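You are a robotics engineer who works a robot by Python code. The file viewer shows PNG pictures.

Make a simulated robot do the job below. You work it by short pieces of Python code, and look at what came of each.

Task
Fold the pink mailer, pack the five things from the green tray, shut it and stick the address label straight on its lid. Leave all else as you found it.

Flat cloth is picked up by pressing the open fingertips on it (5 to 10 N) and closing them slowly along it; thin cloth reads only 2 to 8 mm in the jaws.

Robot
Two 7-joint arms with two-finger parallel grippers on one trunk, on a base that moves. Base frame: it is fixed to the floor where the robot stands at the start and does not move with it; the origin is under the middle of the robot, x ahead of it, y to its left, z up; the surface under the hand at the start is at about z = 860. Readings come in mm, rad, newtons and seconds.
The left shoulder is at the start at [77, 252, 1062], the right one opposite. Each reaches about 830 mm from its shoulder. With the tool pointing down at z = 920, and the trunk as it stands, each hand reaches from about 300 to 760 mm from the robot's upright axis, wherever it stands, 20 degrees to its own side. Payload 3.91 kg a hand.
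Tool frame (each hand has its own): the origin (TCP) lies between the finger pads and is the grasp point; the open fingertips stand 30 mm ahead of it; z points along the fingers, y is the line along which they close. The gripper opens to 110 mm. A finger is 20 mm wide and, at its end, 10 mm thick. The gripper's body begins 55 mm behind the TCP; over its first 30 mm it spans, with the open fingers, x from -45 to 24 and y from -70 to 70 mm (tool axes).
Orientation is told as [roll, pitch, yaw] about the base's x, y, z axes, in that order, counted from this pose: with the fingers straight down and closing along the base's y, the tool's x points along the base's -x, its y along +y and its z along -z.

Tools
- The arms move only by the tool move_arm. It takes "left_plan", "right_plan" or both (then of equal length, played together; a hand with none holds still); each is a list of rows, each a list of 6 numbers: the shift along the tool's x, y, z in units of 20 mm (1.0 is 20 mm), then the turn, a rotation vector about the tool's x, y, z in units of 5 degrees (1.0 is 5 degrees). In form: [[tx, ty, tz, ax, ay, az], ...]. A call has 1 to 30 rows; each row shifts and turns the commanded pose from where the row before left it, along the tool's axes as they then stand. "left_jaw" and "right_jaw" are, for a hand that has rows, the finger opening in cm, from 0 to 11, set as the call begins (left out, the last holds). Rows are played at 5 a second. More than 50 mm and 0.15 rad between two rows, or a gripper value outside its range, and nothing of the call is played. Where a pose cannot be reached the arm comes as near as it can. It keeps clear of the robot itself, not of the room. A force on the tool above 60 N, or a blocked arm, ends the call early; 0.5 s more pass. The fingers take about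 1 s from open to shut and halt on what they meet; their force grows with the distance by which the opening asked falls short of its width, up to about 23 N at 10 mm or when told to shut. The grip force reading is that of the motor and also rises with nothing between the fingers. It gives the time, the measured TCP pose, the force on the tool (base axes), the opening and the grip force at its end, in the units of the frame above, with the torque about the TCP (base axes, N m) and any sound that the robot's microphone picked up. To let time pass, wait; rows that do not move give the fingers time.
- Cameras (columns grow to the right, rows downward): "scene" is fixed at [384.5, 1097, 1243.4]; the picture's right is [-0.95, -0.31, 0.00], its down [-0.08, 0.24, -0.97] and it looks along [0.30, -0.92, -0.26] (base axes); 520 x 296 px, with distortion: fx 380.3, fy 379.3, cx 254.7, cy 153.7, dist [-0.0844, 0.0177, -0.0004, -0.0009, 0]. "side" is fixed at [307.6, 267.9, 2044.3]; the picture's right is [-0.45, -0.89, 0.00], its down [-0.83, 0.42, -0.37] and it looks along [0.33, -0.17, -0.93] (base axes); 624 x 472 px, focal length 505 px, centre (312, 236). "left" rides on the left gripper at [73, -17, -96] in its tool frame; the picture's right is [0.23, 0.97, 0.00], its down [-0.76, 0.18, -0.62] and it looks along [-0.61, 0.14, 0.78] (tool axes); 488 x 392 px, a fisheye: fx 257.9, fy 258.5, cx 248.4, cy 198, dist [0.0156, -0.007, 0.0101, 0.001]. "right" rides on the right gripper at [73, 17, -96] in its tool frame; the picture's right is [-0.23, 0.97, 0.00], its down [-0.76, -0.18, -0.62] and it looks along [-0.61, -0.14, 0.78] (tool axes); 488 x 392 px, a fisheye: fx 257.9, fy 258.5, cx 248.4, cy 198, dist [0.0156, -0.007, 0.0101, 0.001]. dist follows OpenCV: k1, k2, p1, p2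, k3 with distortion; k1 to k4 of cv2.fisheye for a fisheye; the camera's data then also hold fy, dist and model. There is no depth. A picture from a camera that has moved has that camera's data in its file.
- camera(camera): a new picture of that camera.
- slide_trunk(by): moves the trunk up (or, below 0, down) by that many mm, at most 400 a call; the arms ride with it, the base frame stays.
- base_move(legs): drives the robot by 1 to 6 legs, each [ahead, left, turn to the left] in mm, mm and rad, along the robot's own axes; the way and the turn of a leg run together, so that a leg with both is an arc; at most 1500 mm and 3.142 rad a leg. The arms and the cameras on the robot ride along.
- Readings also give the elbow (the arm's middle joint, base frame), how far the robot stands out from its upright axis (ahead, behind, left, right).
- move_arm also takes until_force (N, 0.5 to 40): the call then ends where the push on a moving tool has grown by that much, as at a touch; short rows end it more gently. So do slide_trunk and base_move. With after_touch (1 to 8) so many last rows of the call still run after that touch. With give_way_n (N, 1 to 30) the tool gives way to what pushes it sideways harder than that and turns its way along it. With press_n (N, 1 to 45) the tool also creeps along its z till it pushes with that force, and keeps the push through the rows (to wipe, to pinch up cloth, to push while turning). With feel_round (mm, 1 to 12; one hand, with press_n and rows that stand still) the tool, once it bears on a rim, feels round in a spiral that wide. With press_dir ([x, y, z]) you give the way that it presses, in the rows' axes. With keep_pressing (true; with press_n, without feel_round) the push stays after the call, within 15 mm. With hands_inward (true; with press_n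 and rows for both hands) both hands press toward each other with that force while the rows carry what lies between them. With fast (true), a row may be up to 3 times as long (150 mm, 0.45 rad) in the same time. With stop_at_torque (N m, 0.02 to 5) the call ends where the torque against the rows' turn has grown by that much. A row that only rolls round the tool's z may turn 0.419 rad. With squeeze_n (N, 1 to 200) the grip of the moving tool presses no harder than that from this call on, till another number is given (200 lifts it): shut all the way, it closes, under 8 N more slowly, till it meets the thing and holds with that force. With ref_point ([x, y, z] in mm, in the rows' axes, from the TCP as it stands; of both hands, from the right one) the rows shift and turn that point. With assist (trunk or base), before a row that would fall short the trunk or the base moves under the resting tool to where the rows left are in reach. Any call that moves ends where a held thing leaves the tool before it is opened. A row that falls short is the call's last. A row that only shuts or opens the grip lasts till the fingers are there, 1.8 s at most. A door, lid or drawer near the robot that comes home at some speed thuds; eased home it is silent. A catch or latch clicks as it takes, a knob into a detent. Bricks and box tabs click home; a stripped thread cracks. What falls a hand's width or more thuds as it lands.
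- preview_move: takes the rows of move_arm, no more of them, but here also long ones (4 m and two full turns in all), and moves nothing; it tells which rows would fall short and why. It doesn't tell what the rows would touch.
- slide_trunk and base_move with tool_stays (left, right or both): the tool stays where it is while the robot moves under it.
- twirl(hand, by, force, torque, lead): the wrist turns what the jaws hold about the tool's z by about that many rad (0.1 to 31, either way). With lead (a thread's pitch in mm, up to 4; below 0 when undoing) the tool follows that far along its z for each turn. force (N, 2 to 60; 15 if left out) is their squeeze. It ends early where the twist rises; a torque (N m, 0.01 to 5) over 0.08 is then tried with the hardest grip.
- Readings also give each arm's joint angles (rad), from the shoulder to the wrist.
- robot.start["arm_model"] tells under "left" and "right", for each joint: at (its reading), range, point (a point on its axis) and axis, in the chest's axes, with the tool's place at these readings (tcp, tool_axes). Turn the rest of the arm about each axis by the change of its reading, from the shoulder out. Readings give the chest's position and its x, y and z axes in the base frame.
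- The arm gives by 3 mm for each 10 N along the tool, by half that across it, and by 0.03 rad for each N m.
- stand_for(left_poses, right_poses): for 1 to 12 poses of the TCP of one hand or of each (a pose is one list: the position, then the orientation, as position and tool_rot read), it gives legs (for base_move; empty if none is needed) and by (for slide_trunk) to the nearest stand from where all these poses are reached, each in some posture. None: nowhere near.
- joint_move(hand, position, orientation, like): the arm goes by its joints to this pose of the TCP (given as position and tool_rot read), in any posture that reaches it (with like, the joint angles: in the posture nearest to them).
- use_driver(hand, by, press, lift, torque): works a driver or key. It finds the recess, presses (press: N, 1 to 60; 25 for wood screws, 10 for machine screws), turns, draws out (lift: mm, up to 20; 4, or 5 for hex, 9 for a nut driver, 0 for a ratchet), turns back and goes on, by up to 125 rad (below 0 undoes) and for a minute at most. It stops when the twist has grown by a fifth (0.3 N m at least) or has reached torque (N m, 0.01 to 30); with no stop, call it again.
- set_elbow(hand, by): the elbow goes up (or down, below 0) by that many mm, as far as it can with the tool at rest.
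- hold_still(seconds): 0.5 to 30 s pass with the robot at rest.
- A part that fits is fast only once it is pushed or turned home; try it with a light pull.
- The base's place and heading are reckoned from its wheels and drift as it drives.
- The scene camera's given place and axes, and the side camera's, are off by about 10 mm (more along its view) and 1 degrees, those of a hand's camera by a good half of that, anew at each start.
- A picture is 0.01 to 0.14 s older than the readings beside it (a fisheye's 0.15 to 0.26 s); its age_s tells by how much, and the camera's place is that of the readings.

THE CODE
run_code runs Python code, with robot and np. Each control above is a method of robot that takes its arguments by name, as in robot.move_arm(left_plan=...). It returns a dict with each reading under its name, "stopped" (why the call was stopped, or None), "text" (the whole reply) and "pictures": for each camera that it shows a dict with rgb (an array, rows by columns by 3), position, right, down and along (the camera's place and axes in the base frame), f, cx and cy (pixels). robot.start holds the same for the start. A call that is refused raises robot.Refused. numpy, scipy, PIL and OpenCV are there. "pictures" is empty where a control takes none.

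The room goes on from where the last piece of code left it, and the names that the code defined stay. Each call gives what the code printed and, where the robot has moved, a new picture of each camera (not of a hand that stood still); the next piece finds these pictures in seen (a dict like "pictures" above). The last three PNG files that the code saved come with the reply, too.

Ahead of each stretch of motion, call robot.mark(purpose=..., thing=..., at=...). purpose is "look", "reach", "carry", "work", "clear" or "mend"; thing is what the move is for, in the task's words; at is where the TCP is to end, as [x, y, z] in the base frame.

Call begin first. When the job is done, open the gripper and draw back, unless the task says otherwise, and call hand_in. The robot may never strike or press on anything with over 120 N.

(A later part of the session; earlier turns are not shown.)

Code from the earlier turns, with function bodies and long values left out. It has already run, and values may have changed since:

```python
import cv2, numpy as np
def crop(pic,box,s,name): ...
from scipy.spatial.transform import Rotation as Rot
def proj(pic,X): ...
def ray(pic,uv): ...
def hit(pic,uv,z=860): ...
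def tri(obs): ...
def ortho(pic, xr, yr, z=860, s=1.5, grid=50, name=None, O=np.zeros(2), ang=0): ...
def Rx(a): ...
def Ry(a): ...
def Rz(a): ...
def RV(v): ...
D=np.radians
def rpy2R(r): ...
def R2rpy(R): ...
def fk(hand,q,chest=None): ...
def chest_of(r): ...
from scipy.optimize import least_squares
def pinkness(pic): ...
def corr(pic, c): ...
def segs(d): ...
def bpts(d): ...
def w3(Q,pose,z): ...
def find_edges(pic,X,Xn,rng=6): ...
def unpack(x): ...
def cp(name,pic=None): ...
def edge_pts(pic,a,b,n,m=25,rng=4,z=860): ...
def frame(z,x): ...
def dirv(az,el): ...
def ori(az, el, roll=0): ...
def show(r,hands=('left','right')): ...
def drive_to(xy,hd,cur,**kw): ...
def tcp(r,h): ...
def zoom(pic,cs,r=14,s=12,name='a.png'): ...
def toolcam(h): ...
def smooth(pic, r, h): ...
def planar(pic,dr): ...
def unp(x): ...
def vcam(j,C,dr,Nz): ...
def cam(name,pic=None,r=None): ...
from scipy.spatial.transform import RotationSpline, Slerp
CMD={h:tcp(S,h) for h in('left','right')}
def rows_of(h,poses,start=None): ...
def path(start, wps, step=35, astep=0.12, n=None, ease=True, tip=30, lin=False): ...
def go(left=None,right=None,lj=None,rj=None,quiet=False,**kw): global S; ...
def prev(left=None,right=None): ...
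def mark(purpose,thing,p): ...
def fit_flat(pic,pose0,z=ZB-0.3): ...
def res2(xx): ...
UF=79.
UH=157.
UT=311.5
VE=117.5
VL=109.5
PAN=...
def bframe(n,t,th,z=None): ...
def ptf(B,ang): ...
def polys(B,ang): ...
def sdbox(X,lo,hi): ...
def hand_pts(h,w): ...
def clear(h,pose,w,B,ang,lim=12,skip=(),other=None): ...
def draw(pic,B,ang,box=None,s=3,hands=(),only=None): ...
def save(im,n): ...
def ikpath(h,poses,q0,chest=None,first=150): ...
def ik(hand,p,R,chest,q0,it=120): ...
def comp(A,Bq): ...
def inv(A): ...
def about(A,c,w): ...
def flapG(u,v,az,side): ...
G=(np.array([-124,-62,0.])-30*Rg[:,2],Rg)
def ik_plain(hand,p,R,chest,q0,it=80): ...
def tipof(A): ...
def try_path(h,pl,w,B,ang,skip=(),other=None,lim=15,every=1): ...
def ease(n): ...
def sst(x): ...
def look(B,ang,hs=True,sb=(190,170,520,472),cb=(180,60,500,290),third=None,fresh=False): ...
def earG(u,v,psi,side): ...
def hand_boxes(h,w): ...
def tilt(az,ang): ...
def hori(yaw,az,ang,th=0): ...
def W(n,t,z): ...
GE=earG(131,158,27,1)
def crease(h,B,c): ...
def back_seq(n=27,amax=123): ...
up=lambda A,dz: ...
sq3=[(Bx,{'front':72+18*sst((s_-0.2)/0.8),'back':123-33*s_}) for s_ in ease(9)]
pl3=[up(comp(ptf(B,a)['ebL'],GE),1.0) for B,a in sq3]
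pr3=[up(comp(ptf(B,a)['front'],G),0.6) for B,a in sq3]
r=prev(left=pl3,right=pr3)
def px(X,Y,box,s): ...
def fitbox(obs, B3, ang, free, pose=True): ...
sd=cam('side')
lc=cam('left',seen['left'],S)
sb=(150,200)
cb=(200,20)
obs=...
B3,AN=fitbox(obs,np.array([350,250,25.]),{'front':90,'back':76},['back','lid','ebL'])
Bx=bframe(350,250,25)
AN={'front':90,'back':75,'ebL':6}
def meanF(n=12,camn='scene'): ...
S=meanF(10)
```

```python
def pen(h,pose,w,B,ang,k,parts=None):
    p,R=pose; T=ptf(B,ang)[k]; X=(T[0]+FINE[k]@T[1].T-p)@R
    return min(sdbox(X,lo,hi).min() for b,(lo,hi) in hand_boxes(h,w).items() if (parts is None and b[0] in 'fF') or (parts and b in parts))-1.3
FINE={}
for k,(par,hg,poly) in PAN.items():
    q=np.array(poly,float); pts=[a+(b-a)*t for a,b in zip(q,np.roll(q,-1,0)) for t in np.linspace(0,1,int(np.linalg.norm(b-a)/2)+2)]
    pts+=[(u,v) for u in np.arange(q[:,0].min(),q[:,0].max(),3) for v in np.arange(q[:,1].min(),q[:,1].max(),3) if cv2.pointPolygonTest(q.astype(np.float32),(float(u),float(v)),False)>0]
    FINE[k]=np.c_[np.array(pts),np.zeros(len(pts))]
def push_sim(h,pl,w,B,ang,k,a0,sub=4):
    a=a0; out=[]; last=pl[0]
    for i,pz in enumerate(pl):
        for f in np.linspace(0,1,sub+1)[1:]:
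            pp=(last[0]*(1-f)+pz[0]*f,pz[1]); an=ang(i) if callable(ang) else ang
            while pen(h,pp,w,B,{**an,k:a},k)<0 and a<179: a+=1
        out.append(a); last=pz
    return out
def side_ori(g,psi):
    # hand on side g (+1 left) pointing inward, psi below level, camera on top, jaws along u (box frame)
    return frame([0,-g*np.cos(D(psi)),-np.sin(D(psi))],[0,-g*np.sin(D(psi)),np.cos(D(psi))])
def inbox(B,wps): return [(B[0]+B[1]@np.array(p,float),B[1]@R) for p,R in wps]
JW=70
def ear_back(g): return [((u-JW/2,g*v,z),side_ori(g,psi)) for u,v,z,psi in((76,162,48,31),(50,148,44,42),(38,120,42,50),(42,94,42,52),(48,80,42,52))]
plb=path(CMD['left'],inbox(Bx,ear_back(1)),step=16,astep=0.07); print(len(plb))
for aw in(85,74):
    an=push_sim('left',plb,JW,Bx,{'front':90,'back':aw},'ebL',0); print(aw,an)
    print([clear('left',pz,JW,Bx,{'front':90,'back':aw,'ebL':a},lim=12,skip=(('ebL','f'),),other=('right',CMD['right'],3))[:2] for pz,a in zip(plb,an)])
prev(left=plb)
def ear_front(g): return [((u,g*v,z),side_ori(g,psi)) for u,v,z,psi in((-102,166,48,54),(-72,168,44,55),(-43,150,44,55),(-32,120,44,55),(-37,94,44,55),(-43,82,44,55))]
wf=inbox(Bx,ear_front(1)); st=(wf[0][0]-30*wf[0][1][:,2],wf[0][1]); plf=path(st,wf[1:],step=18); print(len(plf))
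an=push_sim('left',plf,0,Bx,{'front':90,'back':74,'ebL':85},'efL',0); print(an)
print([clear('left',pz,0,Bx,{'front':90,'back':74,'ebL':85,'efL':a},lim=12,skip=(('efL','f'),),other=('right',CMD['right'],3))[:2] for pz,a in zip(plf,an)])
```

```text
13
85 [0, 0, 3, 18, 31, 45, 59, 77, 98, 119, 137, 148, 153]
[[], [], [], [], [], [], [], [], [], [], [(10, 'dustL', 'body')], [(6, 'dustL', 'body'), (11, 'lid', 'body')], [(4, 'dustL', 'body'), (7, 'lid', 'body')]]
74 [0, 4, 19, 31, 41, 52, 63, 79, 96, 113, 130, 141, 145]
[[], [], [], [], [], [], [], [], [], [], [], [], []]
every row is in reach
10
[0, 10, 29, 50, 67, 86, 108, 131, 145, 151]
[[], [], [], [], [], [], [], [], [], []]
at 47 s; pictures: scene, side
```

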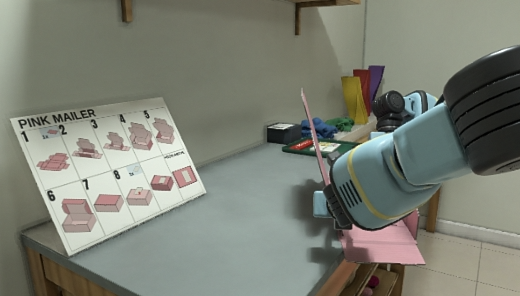

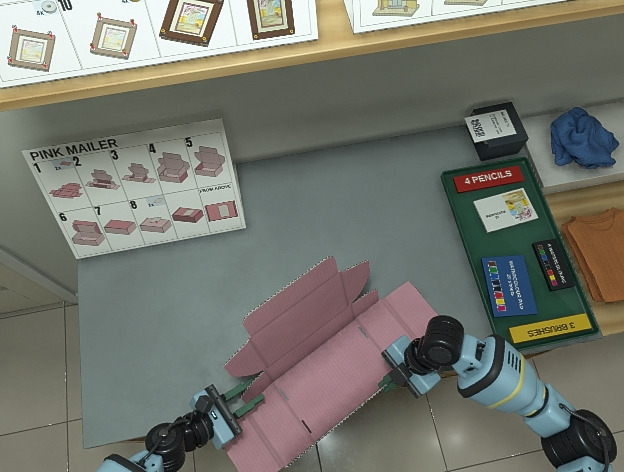

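```python
def ear_back(g): return [((u-JW/2,g*v,z),side_ori(g,psi)) for u,v,z,psi in((76,162,48,31),(50,148,44,42),(38,120,42,50),(42,90,42,52))]
plb=path(CMD['left'],inbox(Bx,ear_back(1)),step=16,astep=0.07)
print(push_sim('left',plb,JW,Bx,{'front':90,'back':78},'ebL',0))
mark('work','pink mailer back left ear',plb[-1][0])
go(left=plb,lj=JW)
pics=dict(left=robot.camera(camera='left')['pictures']['left']); Se=S
save(draw(cam('left',pics['left'],S),Bx,{'front':90,'back':78,'ebL':126},None,2.8),'d.png')
wr=inbox(Bx,[((-8,140,46),side_ori(1,53)),((-55,207,50),side_ori(1,54)),((-100,203,50),side_ori(1,54)),((-101,168,48),side_ori(1,54))])
plr=path(CMD['left'],wr,step=32)
print([clear('left',pz,max(0,70-22*(i+1)),Bx,{'front':90,'back':74,'ebL':85},lim=8)[:1] for i,pz in enumerate(plr)])
r=prev(left=plr); assert 'every row' in r['text']
mark('reach','pink mailer front left ear',plr[-1][0])
go(left=plr,lj=0)
AN={'front':90,'back':74,'ebL':80}
look(Bx,AN,fresh=True,sb=(150,200,480,472),cb=(200,20,520,290))
```

```text
[0, 0, 14, 27, 39, 52, 63, 80, 99, 117, 130, 136]
left off plan [-1.2  0.2 -5.1] 0.58
t 51.5 stopped None
  left [386.1 264.8 921.8] [  0.6  37.8 100.8] F [-0.9, 0.8, 1.0] T [0.01, 0.0, 0.09] w 69.9 g 0.1 q [ 1.58  0.8  -1.46  1.94 -1.85  0.86 -0.01]
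  > left joints allow a turn about the tool's z of: [3.142, -3.142]
[[(-7, 'ebL', 'F-')], [(-6, 'ebL', 'f-')], [], [], [], [], [(7, 'efL', 'f-')], [], [], [(6, 'efL', 'F-')]]
every row is in reach
left off plan [-1.6 -1.3 -1.6] 0.45
t 53.9 stopped None
  left [264.8 319.  932. ] [  0.3  35.7 101.2] F [0.1, 0.4, 0.7] T [0.0, -0.02, -0.02] w 0.0 g 17.7 q [ 1.52  1.02 -1.49  2.42 -2.11  0.95  0.32]
  > left joints allow a turn about the tool's z of: [4.014, -3.491]
at 54 s; pictures: scene, left, side, d.png, a.png, b.png
```

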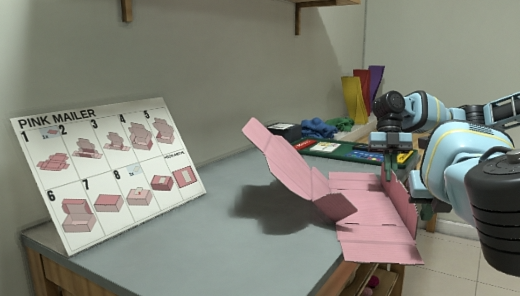

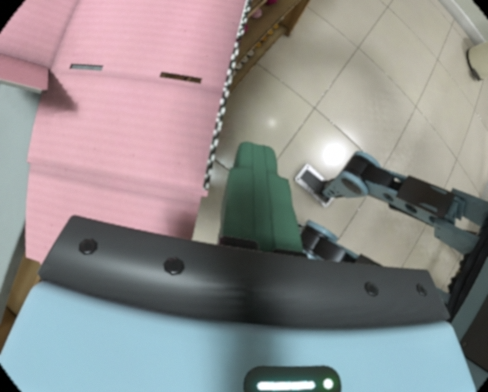

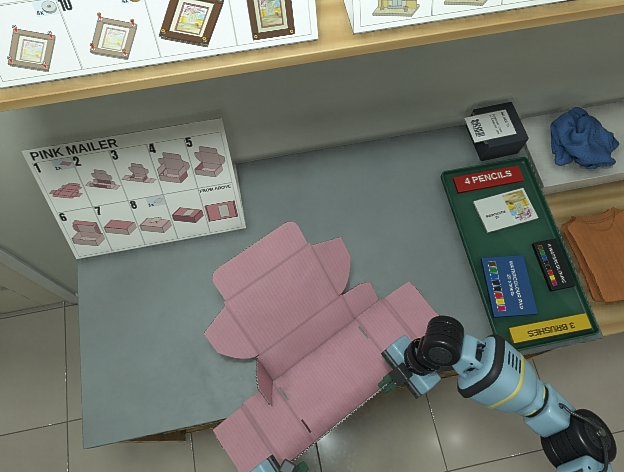

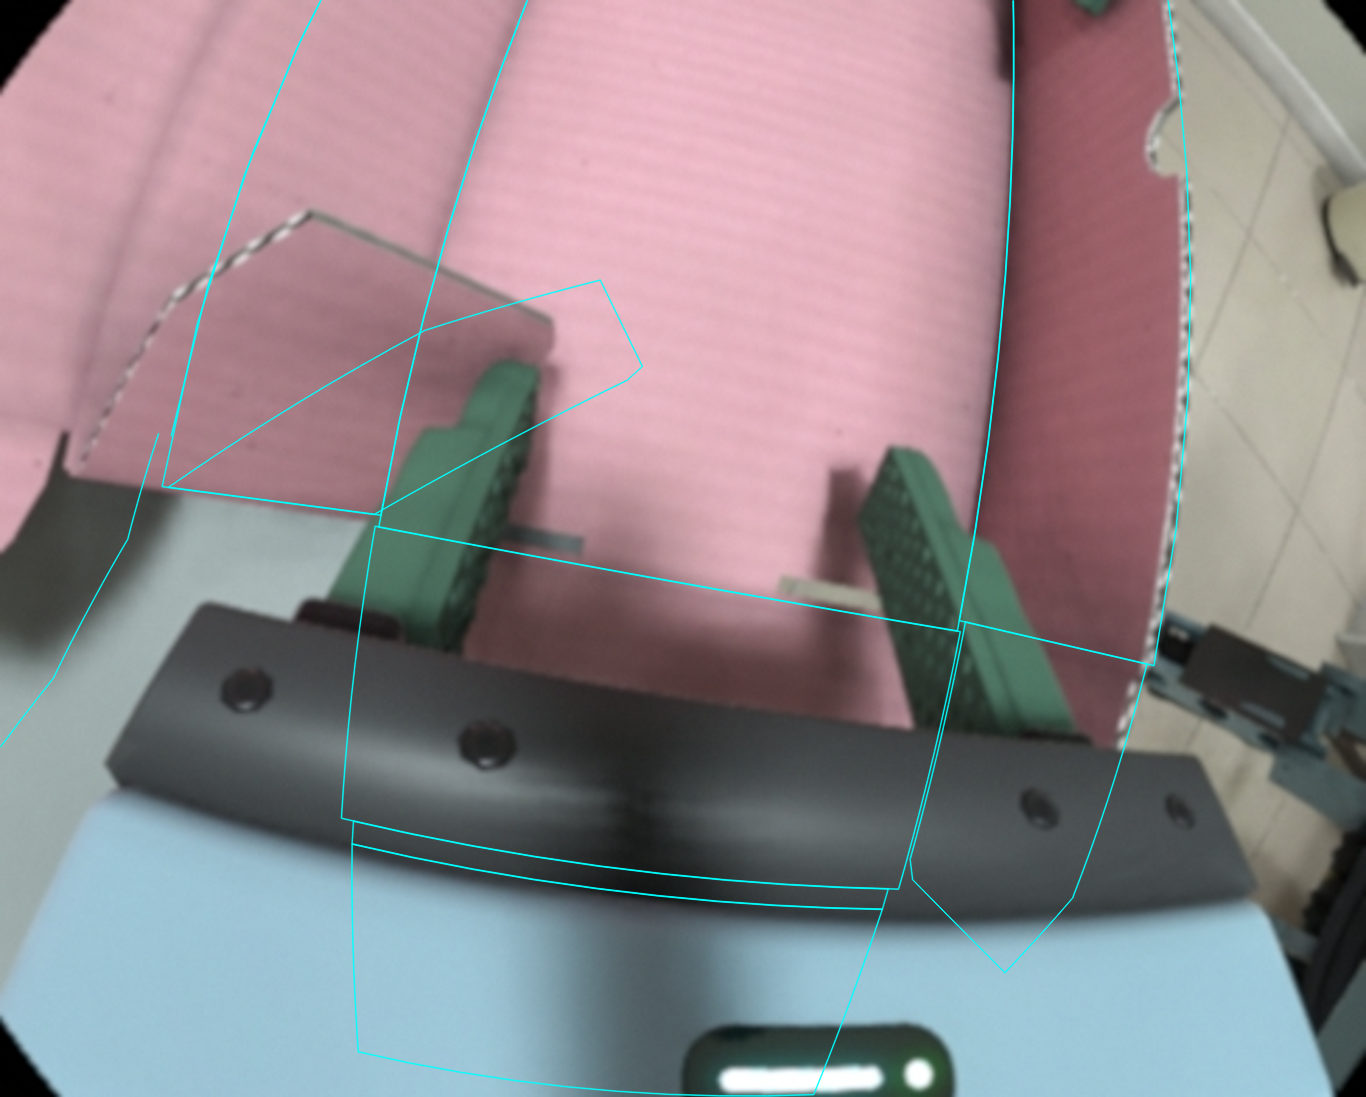

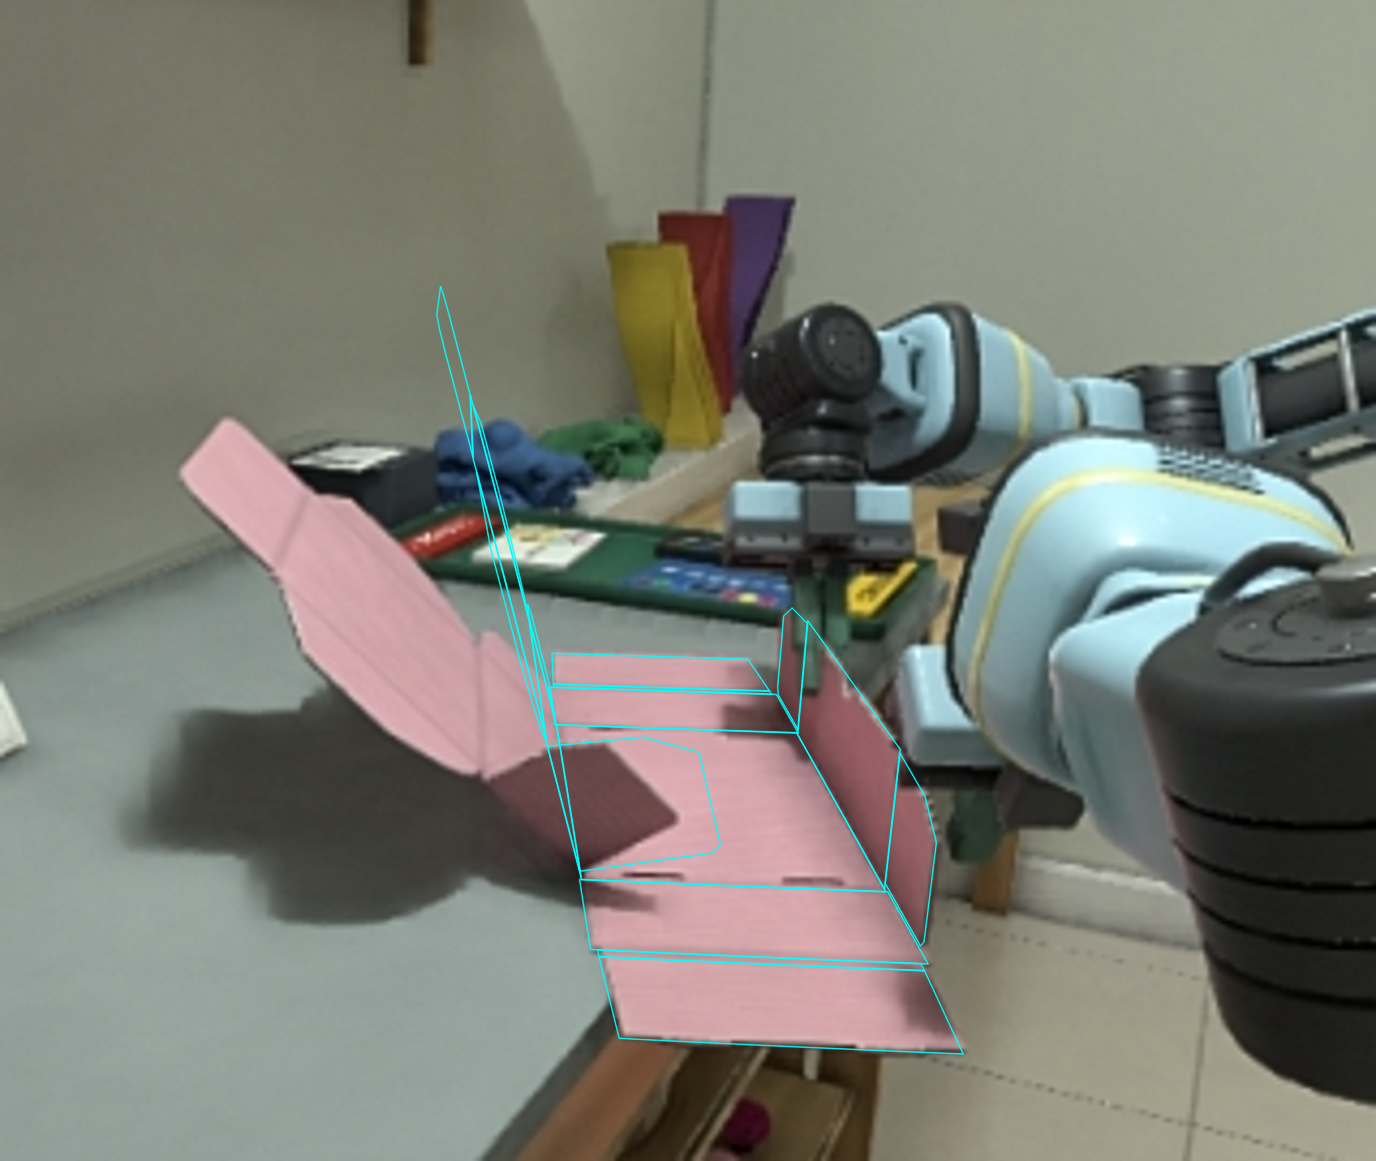

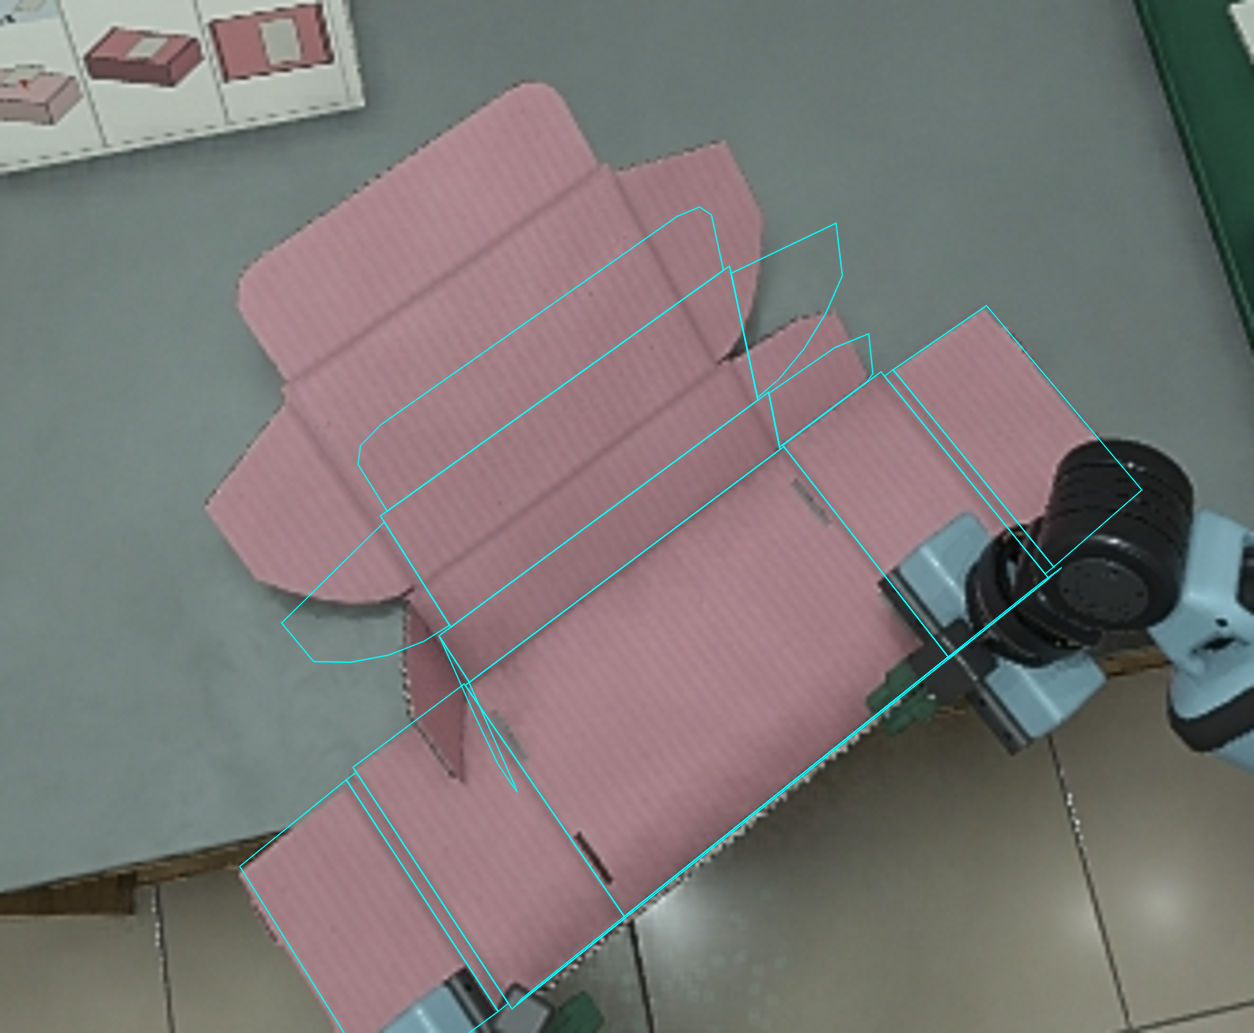

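```python
sd=cam('side'); sc=cam('scene'); lc=cam('left',seen['left'],S)
obs=[(sd,'dustL',(280.5,178.5),px(205,507,sb,3.8)),(sd,'dustR',(280.5,-178.5),px(724,141,sb,3.8)),(sd,'lid',(UT,VL),px(284,385,sb,3.8)),(sd,'lid',(UT,-VL),px(606,164,sb,3.8)),
 (sd,'ebR',(139,-192.5),px(833,312,sb,3.8)),(sd,'ebL',(84,191),px(461,781,sb,3.8)),(sd,'ebL',(155.5,VE),px(404,597,sb,3.8)),
 (sc,'ebL',(84,191),px(679,818,cb,4.3)),(sc,'ebL',(139,192.5),px(610,743,cb,4.3)),(sc,'ebL',(155.5,VE),px(483,779,cb,4.3)),(sc,'lid',(UT,VL),px(274,571,cb,4.3)),(sc,'ebR',(139,-192.5),px(488,631,cb,4.3))]
_,AN=fitbox(obs,np.array([350,250,25.]),{'front':90,'back':47,'ebL':68},['back','lid','ebL'],pose=False)
le=cam('left',pics['left'],Se)
obs=[(le,'ebL',(139,192.5),px(312,212,(0,0),2.8)),(le,'ebL',(152,167),px(177,296,(0,0),2.8)),(le,'ebL',(87,192.5),px(552,320,(0,0),2.8)),(le,'ebL',(155.5,VE),px(78,472,(0,0),2.8))]
fitbox(obs,np.array([350,250,25.]),{'front':90,'back':60,'ebL':120},['back','ebL'],pose=False)
look(Bx,AN,third='left',sb=(150,200,480,472),cb=(200,20,520,290))
```

```text
box [350. 250.  25.] {'back': 46.1, 'lid': -2.8, 'ebL': 63.4} res [0.5, -1.5, 1.5, -1.0, 0.5, -0.1, 1.5, -0.9, 1.7, -1.0, -0.3, -1.9, 1.6, -0.6, -0.1, 0.3, -0.4, -0.4, 0.2, -0.6, -0.7, -0.3, 1.3, -0.2]
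box [350. 250.  25.] {'back': 47.0, 'ebL': 125.1} res [0.4, -0.9, -3.6, 1.2, 1.8, -0.2, -0.0, -2.8]
at 54 s; pictures: a.png, b.png, c.png
```

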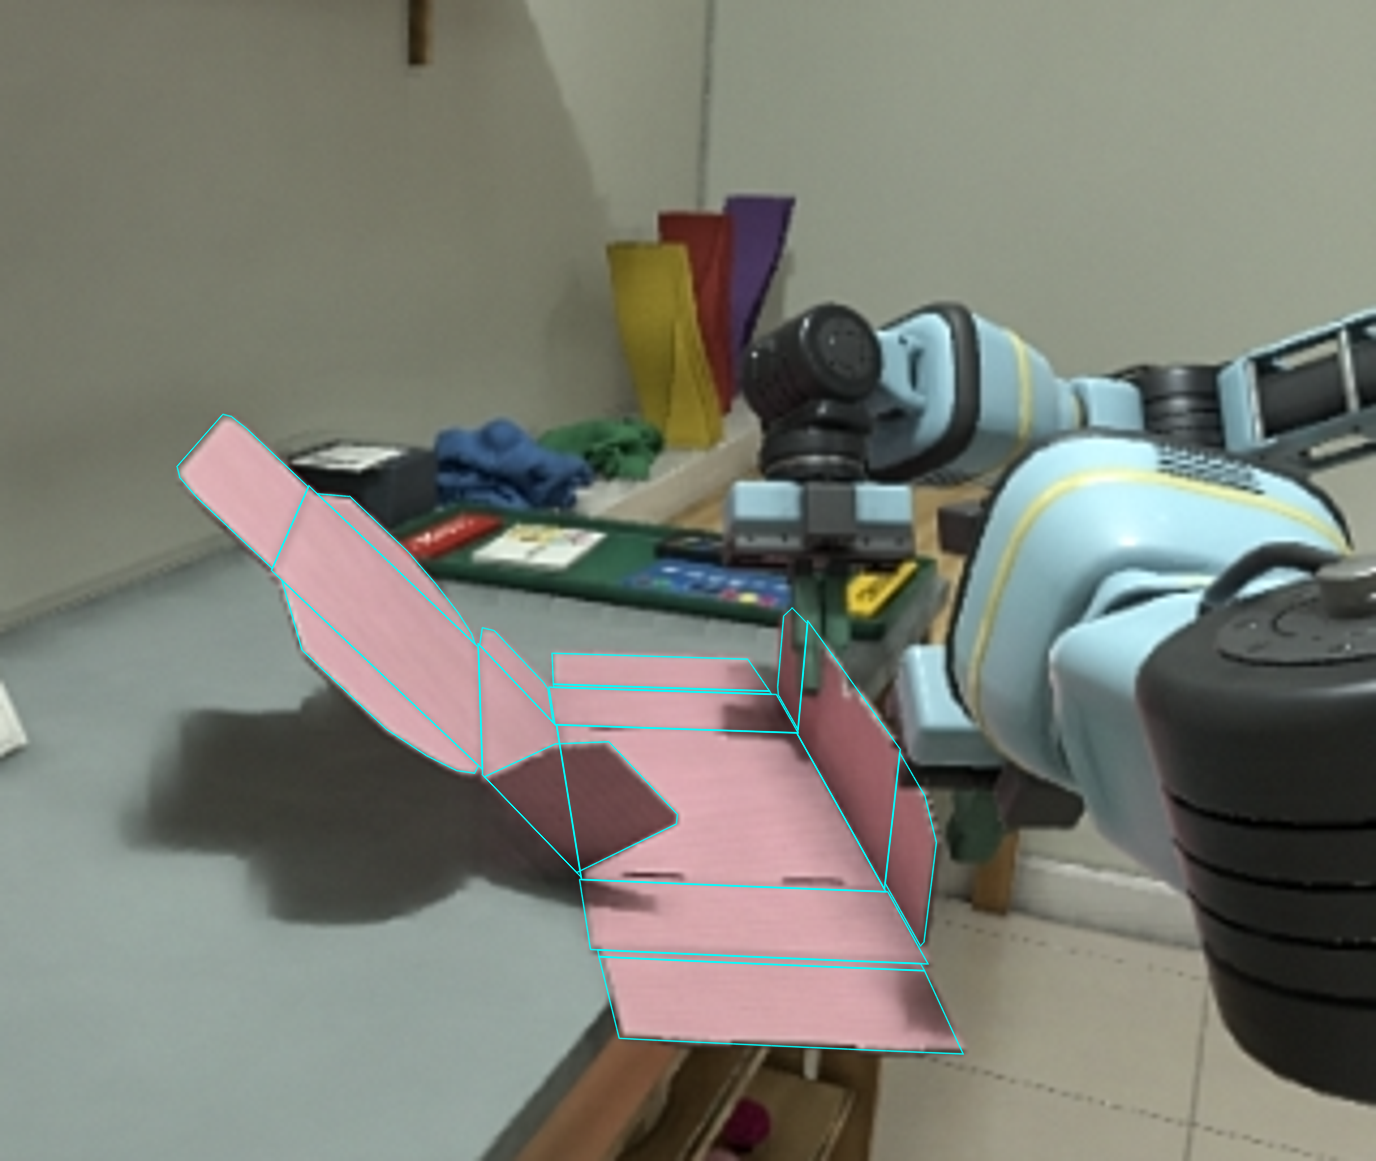

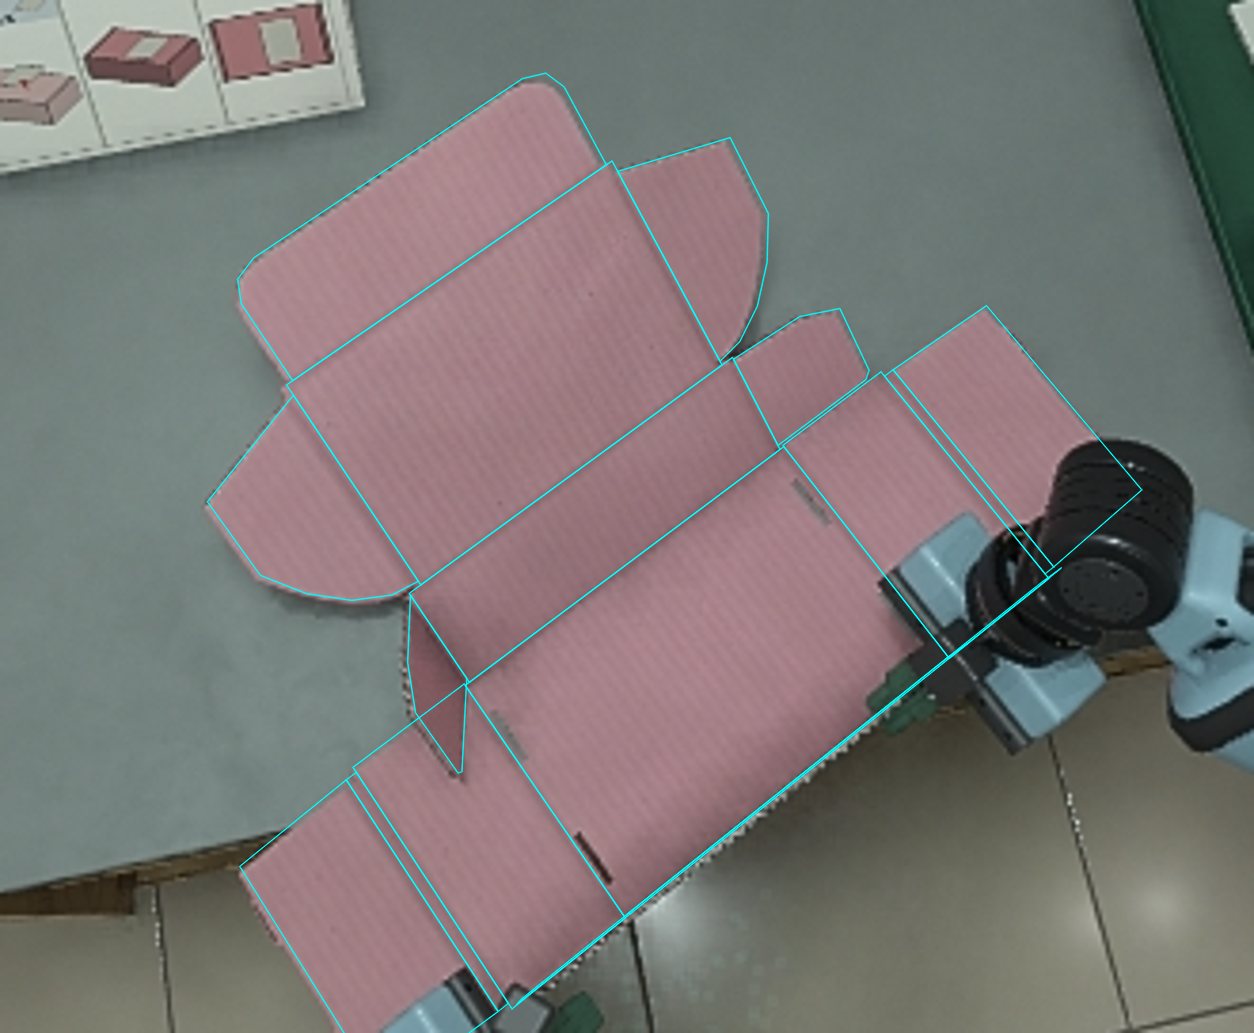

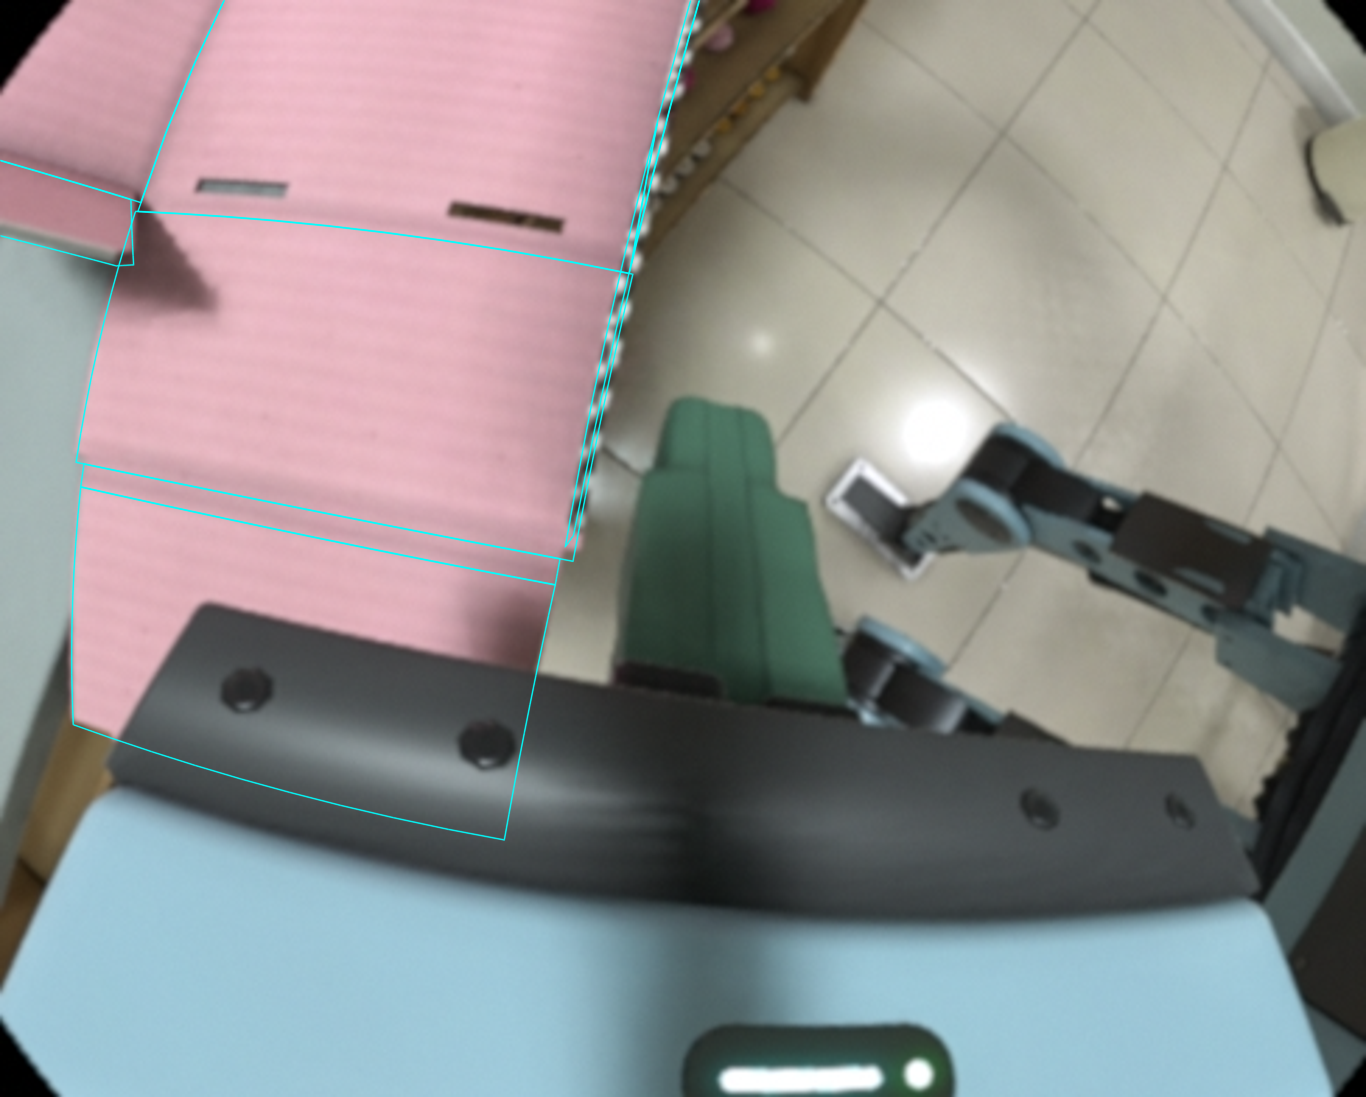

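```python
AN={'front':90,'back':46,'lid':-2.8,'ebL':63}
def lidG(u,v,psi):
    R=frame(dirv(-90-psi,0),dirv(-psi,0)); return (np.array([u,v,0.])-30*R[:,2],R)
Ga=lidG(192,101,10); La=comp(ptf(Bx,AN)['lid'],Ga); Lp=(La[0]-92*La[1][:,2],La[1])
wl=inbox(Bx,[((-80,222,62),side_ori(1,48))])+[(Bx[0]+Bx[1]@[60,222,88],Slerp([0,1],Rot.from_matrix([Bx[1]@side_ori(1,48),La[1]]))(0.6).as_matrix()),tipof(Lp),tipof(La)]
pla=path(CMD['left'],wl,step=34); print(len(pla))
try_path('left',pla,26,Bx,AN,lim=12,every=2)
def up_seq(B3,n=16):
    o=[]
    for s_ in ease(n):
        k=sst((s_-0.2)/0.8); B=bframe(350+(B3[0]-350)*k,250+(B3[1]-250)*k,25+(B3[2]-25)*k); a={'front':90,'back':46+41.5*s_,'lid':-2.8*(1-s_),'ebL':63}
        j=sst((s_-0.35)/0.65); o.append((B,a,lidG(192-19*j,101-13*j,10-9*j)))
    return o
for B3 in((338,250,0),(338,262,-8)):
    sq=up_seq(B3); plu=[comp(ptf(B,a)['lid'],g) for B,a,g in sq]; pru=[up(comp(ptf(B,a)['front'],G),0.6) for B,a,g in sq]
    o=ikpath('left',pla+plu,S['left_joint angles'],first=25); print(B3,o[-1][0].round(2),round(o[-1][1],1),max(a[1] for a in o))
    print([clear('left',p_,26,B,a,lim=8)[:1] for p_,(B,a,g) in zip(plu,sq)][::3],clear('left',plu[-1],2.6,*sq[-1][:2],skip=(('lid','f'),('dustL','f'))))
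    prev(left=pla[2::3]+[pla[-1]]+plu,right=[CMD['right']]*(len(pla[2::3])+1)+pru)
```

```text
16
0 [185. 372. 912.] [ 1.5  1.1 -1.4  2.4 -2.1  0.9  0.2] 0.0 0.08 [(-5, 'efL', 'f-'), (10, 'efL', 'F-')]
2 [185. 420. 925.] [ 1.3  1.3 -1.3  2.4 -1.9  0.7 -0. ] 0.0 0.08 []
4 [218. 443. 936.] [ 1.3  1.4 -1.2  2.3 -1.4  0.6 -0.4] 0.0 0.26 []
6 [271. 465. 946.] [ 1.2  1.3 -1.1  2.  -0.9  0.7 -0.7] 0.0 0.52 []
8 [328. 481. 950.] [ 1.2  1.1 -1.   1.7 -0.7  0.8 -0.8] 0.0 0.82 []
10 [401. 495. 952.] [ 1.2  0.9 -1.   1.3 -0.6  1.  -0.9] 0.0 1.01 []
12 [429. 484. 951.] [ 1.2  0.8 -1.   1.2 -0.5  1.  -0.9] 0.0 0.97 [(11, 'dustL', 'f+')]
14 [447. 423. 943.] [ 1.3  0.7 -1.   1.1 -0.5  0.9 -0.8] 0.0 1.07 [(12, 'dustL', 'F+'), (12, 'dustL', 'f+')]
15 [451. 409. 941.] [ 1.3  0.7 -1.   1.1 -0.5  0.9 -0.8] 0.0 1.08 [(1, 'dustL', 'body'), (12, 'dustL', 'F+'), (12, 'dustL', 'F-')]
(338, 250, 0) [ 1.31  0.46 -0.96  0.91 -0.59  1.25 -1.66] 0.0 5.039102920547335e-12
[[(1, 'dustL', 'body')], [(1, 'dustL', 'body')], [(1, 'dustL', 'body')], [(2, 'dustL', 'body')], [(5, 'dustL', 'body')], [(6, 'dustL', 'body')]] [(5, 'back', 'f+'), (5, 'back', 'f-'), (6, 'back', 'F+'), (6, 'back', 'F-'), (6, 'dustL', 'body'), (7, 'ebL', 'F+')]
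every row is in reach
(338, 262, -8) [ 1.5   0.25 -1.12  0.39 -0.49  1.6  -1.81] 0.0 9.470339338742918e-08
[[(1, 'dustL', 'body')], [(1, 'dustL', 'body')], [(1, 'dustL', 'body')], [(2, 'dustL', 'body')], [(5, 'dustL', 'body')], [(6, 'dustL', 'body')]] [(5, 'back', 'f+'), (5, 'back', 'f-'), (6, 'back', 'F+'), (6, 'back', 'F-'), (6, 'dustL', 'body'), (7, 'ebL', 'F+')]
every row is in reach
at 54 s; pictures: scene, side
```

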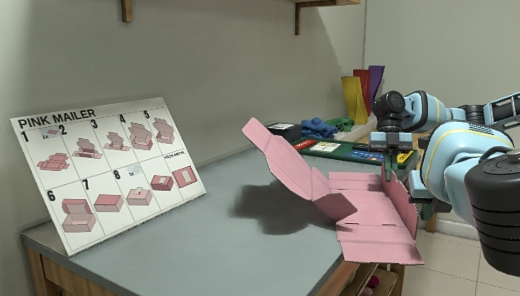

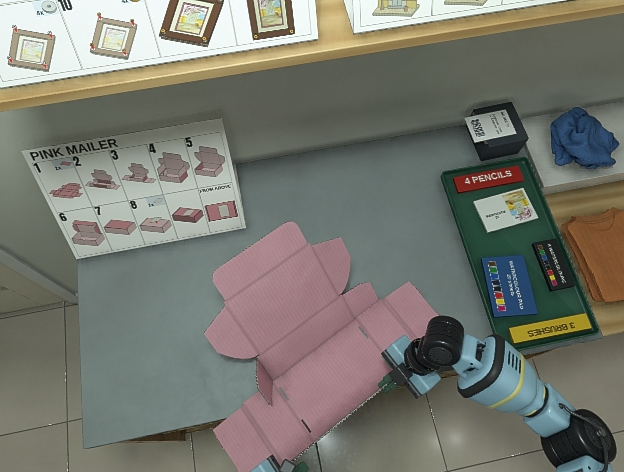

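```python
Bq=bframe(338,250,0); Rfin=comp(ptf(Bq,{'front':90})['front'],G)
def ori2(g,psi,lean=0,cam_in=True,yaw=0):
    # pointing inward from side g, psi below level, wrist leaning to the front by lean; jaws along u
    R=side_ori(g,psi)
    if not cam_in: R=R@Rz(np.pi)
    return Ry(D(-lean))@Rz(D(yaw))@R
print(np.abs(Bq[1]@ori2(-1,60,cam_in=False)-Rfin[1]).max())
def at_finger(pt,R,w,which):
    # fingertip-centre point of the hand so that the pad tip of the front (-1) or rear (+1) finger is at pt
    y=R[:,1]*np.sign(R[0,1]); return (np.array(pt,float)-which*y*w/2,R)
JF=64
flat=[at_finger((-79-r*np.cos(D(a))-1.3*np.sin(D(a)),-62,r*np.sin(D(a))-1.3*np.cos(D(a))+dz),ori2(-1,psi,ln,False),JF,-1) for a,r,psi,ln,dz in((80,50,62,8,0),(100,56,68,16,0),(125,60,76,20,2),(148,62,84,20,2),(168,62,88,18,1))]
pf=path(Rfin,inbox(Bq,flat),step=14,astep=0.07); print(len(pf))
ab={'back':87.5,'ebL':63}
an=push_sim('right',pf,JF,Bq,ab,'front',70); print(an)
print([clear('right',pz,JF,Bq,{**ab,'front':a},lim=10,skip=(('front','f'),))[:1] for pz,a in zip(pf,an)])
eb=[at_finger((u,-v,z),ori2(-1,psi,ln,False,yw),JF,1) for u,v,z,psi,ln,yw in((100,205,50,30,0,-8),(98,166,48,30,0,-8),(72,166,46,34,2,-10),(46,150,44,42,6,-10),(34,120,42,50,12,-8),(38,92,42,55,18,-4),(52,74,42,58,20,0))]
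we=inbox(Bq,eb); pe=path((we[0][0]-30*we[0][1][:,2],we[0][1]),we[1:],step=16,astep=0.07); print(len(pe))
ab={'back':87.5,'ebL':63,'front':85}
an=push_sim('right',pe,JF,Bq,ab,'ebR',0); print(an)
print([clear('right',pz,JF,Bq,{**ab,'ebR':a},lim=10,skip=(('ebR','f'),))[:1] for pz,a in zip(pe,an)])
q=ikpath('right',[Rfin],S['right_joint angles'])[0][0]
mid=path(pf[-1],inbox(Bq,[((-20,-120,100),ori2(-1,60,10,False)),((20,-215,80),ori2(-1,38,0,False,-8)),eb[0]]))
for i,o in enumerate(ikpath('right',pf+mid+pe,q,first=25)):
    if i%3==0: print(i,o[0].round(1),round(o[1],1),round(o[2],2))
```

```text
2.220446049250313e-16
13
[70, 75, 81, 89, 96, 104, 114, 124, 133, 145, 155, 164, 169]
[[], [], [], [], [], [], [], [], [], [], [], [], []]
15
[0, 0, 0, 0, 8, 24, 43, 59, 77, 93, 110, 126, 140, 153, 159]
[[], [], [], [], [], [], [], [], [(10, 'efR', 'body')], [(2, 'efR', 'body')], [(-3, 'efR', 'body')], [(-2, 'efR', 'body')], [(2, 'efR', 'body')], [], []]
0 [ 1.5  0.7 -1.3  2.   1.4 -1.2 -0.4] 0.0 0.55
3 [ 1.6  0.7 -1.4  2.   1.3 -1.2 -0.3] 0.0 0.52
6 [ 1.7  0.6 -1.4  2.   1.1 -1.3 -0.2] 0.0 0.52
9 [ 1.8  0.5 -1.6  1.9  1.1 -1.3 -0.2] 0.0 0.66
12 [ 1.8  0.4 -1.6  1.7  1.1 -1.4 -0.2] 0.0 0.64
15 [ 1.8  0.6 -1.5  1.9  1.3 -1.3 -0.3] 0.0 0.6
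18 [ 1.6  0.9 -1.3  1.9  1.6 -1.1 -0.7] 0.0 0.62
21 [ 1.3  1.  -1.   1.6  2.  -1.1 -1.1] 0.0 0.88
24 [ 1.2  0.7 -0.7  1.3  2.  -1.2 -1.3] 0.0 0.77
27 [ 1.1  0.6 -0.7  1.3  1.8 -1.2 -1.2] 0.0 0.78
30 [ 1.1  0.7 -0.7  1.6  1.7 -1.1 -1. ] 0.0 0.89
33 [ 1.1  0.8 -0.8  1.8  1.5 -1.1 -0.8] 0.0 0.73
36 [ 1.2  0.7 -1.   1.9  1.2 -1.  -0.7] 0.0 0.65
39 [ 1.3  0.7 -1.1  1.8  1.2 -1.1 -0.7] 0.0 0.72
at 54 s; pictures: none, as the robot has not moved
```

```python
Ga=lidG(192,105,10); La=comp(ptf(Bx,AN)['lid'],Ga); Lp=(La[0]-90*La[1][:,2],La[1])
wl=inbox(Bx,[((-104,204,60),side_ori(1,52)),((-60,224,74),side_ori(1,45))])+[(Bx[0]+Bx[1]@[70,222,90],Slerp([0,1],Rot.from_matrix([Bx[1]@side_ori(1,48),La[1]]))(0.6).as_matrix()),tipof(Lp),tipof(La)]
pla=path(CMD['left'],wl,step=34); print(len(pla))
print([clear('left',p_,min(28,10+18*i),Bx,AN,lim=9)[:1] for i,p_ in enumerate(pla)])
r=prev(left=pla); assert 'every row' in r['text']
mark('reach','pink mailer lid',La[0])
go(left=pla,lj=28)
look(Bx,AN,third='left',fresh=True,sb=(150,200,480,472),cb=(200,20,520,290))
```

```text
17
[[], [(3, 'efL', 'f-')], [], [], [], [], [], [], [], [], [], [], [], [], [], [], [(5, 'dustL', 'body')]]
every row is in reach
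left off plan [ 1.4  0.  -1.9] 0.31
t 57.7 stopped None
  left [536.4 318.8 943. ] [ 80.4  42.2 177. ] F [0.7, 1.0, 0.6] T [-0.04, 0.01, 0.0] w 27.7 g 0.0 q [ 1.35  0.71 -1.2   1.12 -0.36  0.88 -0.93]
  > left joints allow a turn about the tool's z of: [2.269, -4.538]
at 58 s; pictures: scene, left, side, a.png, b.png, c.png
```

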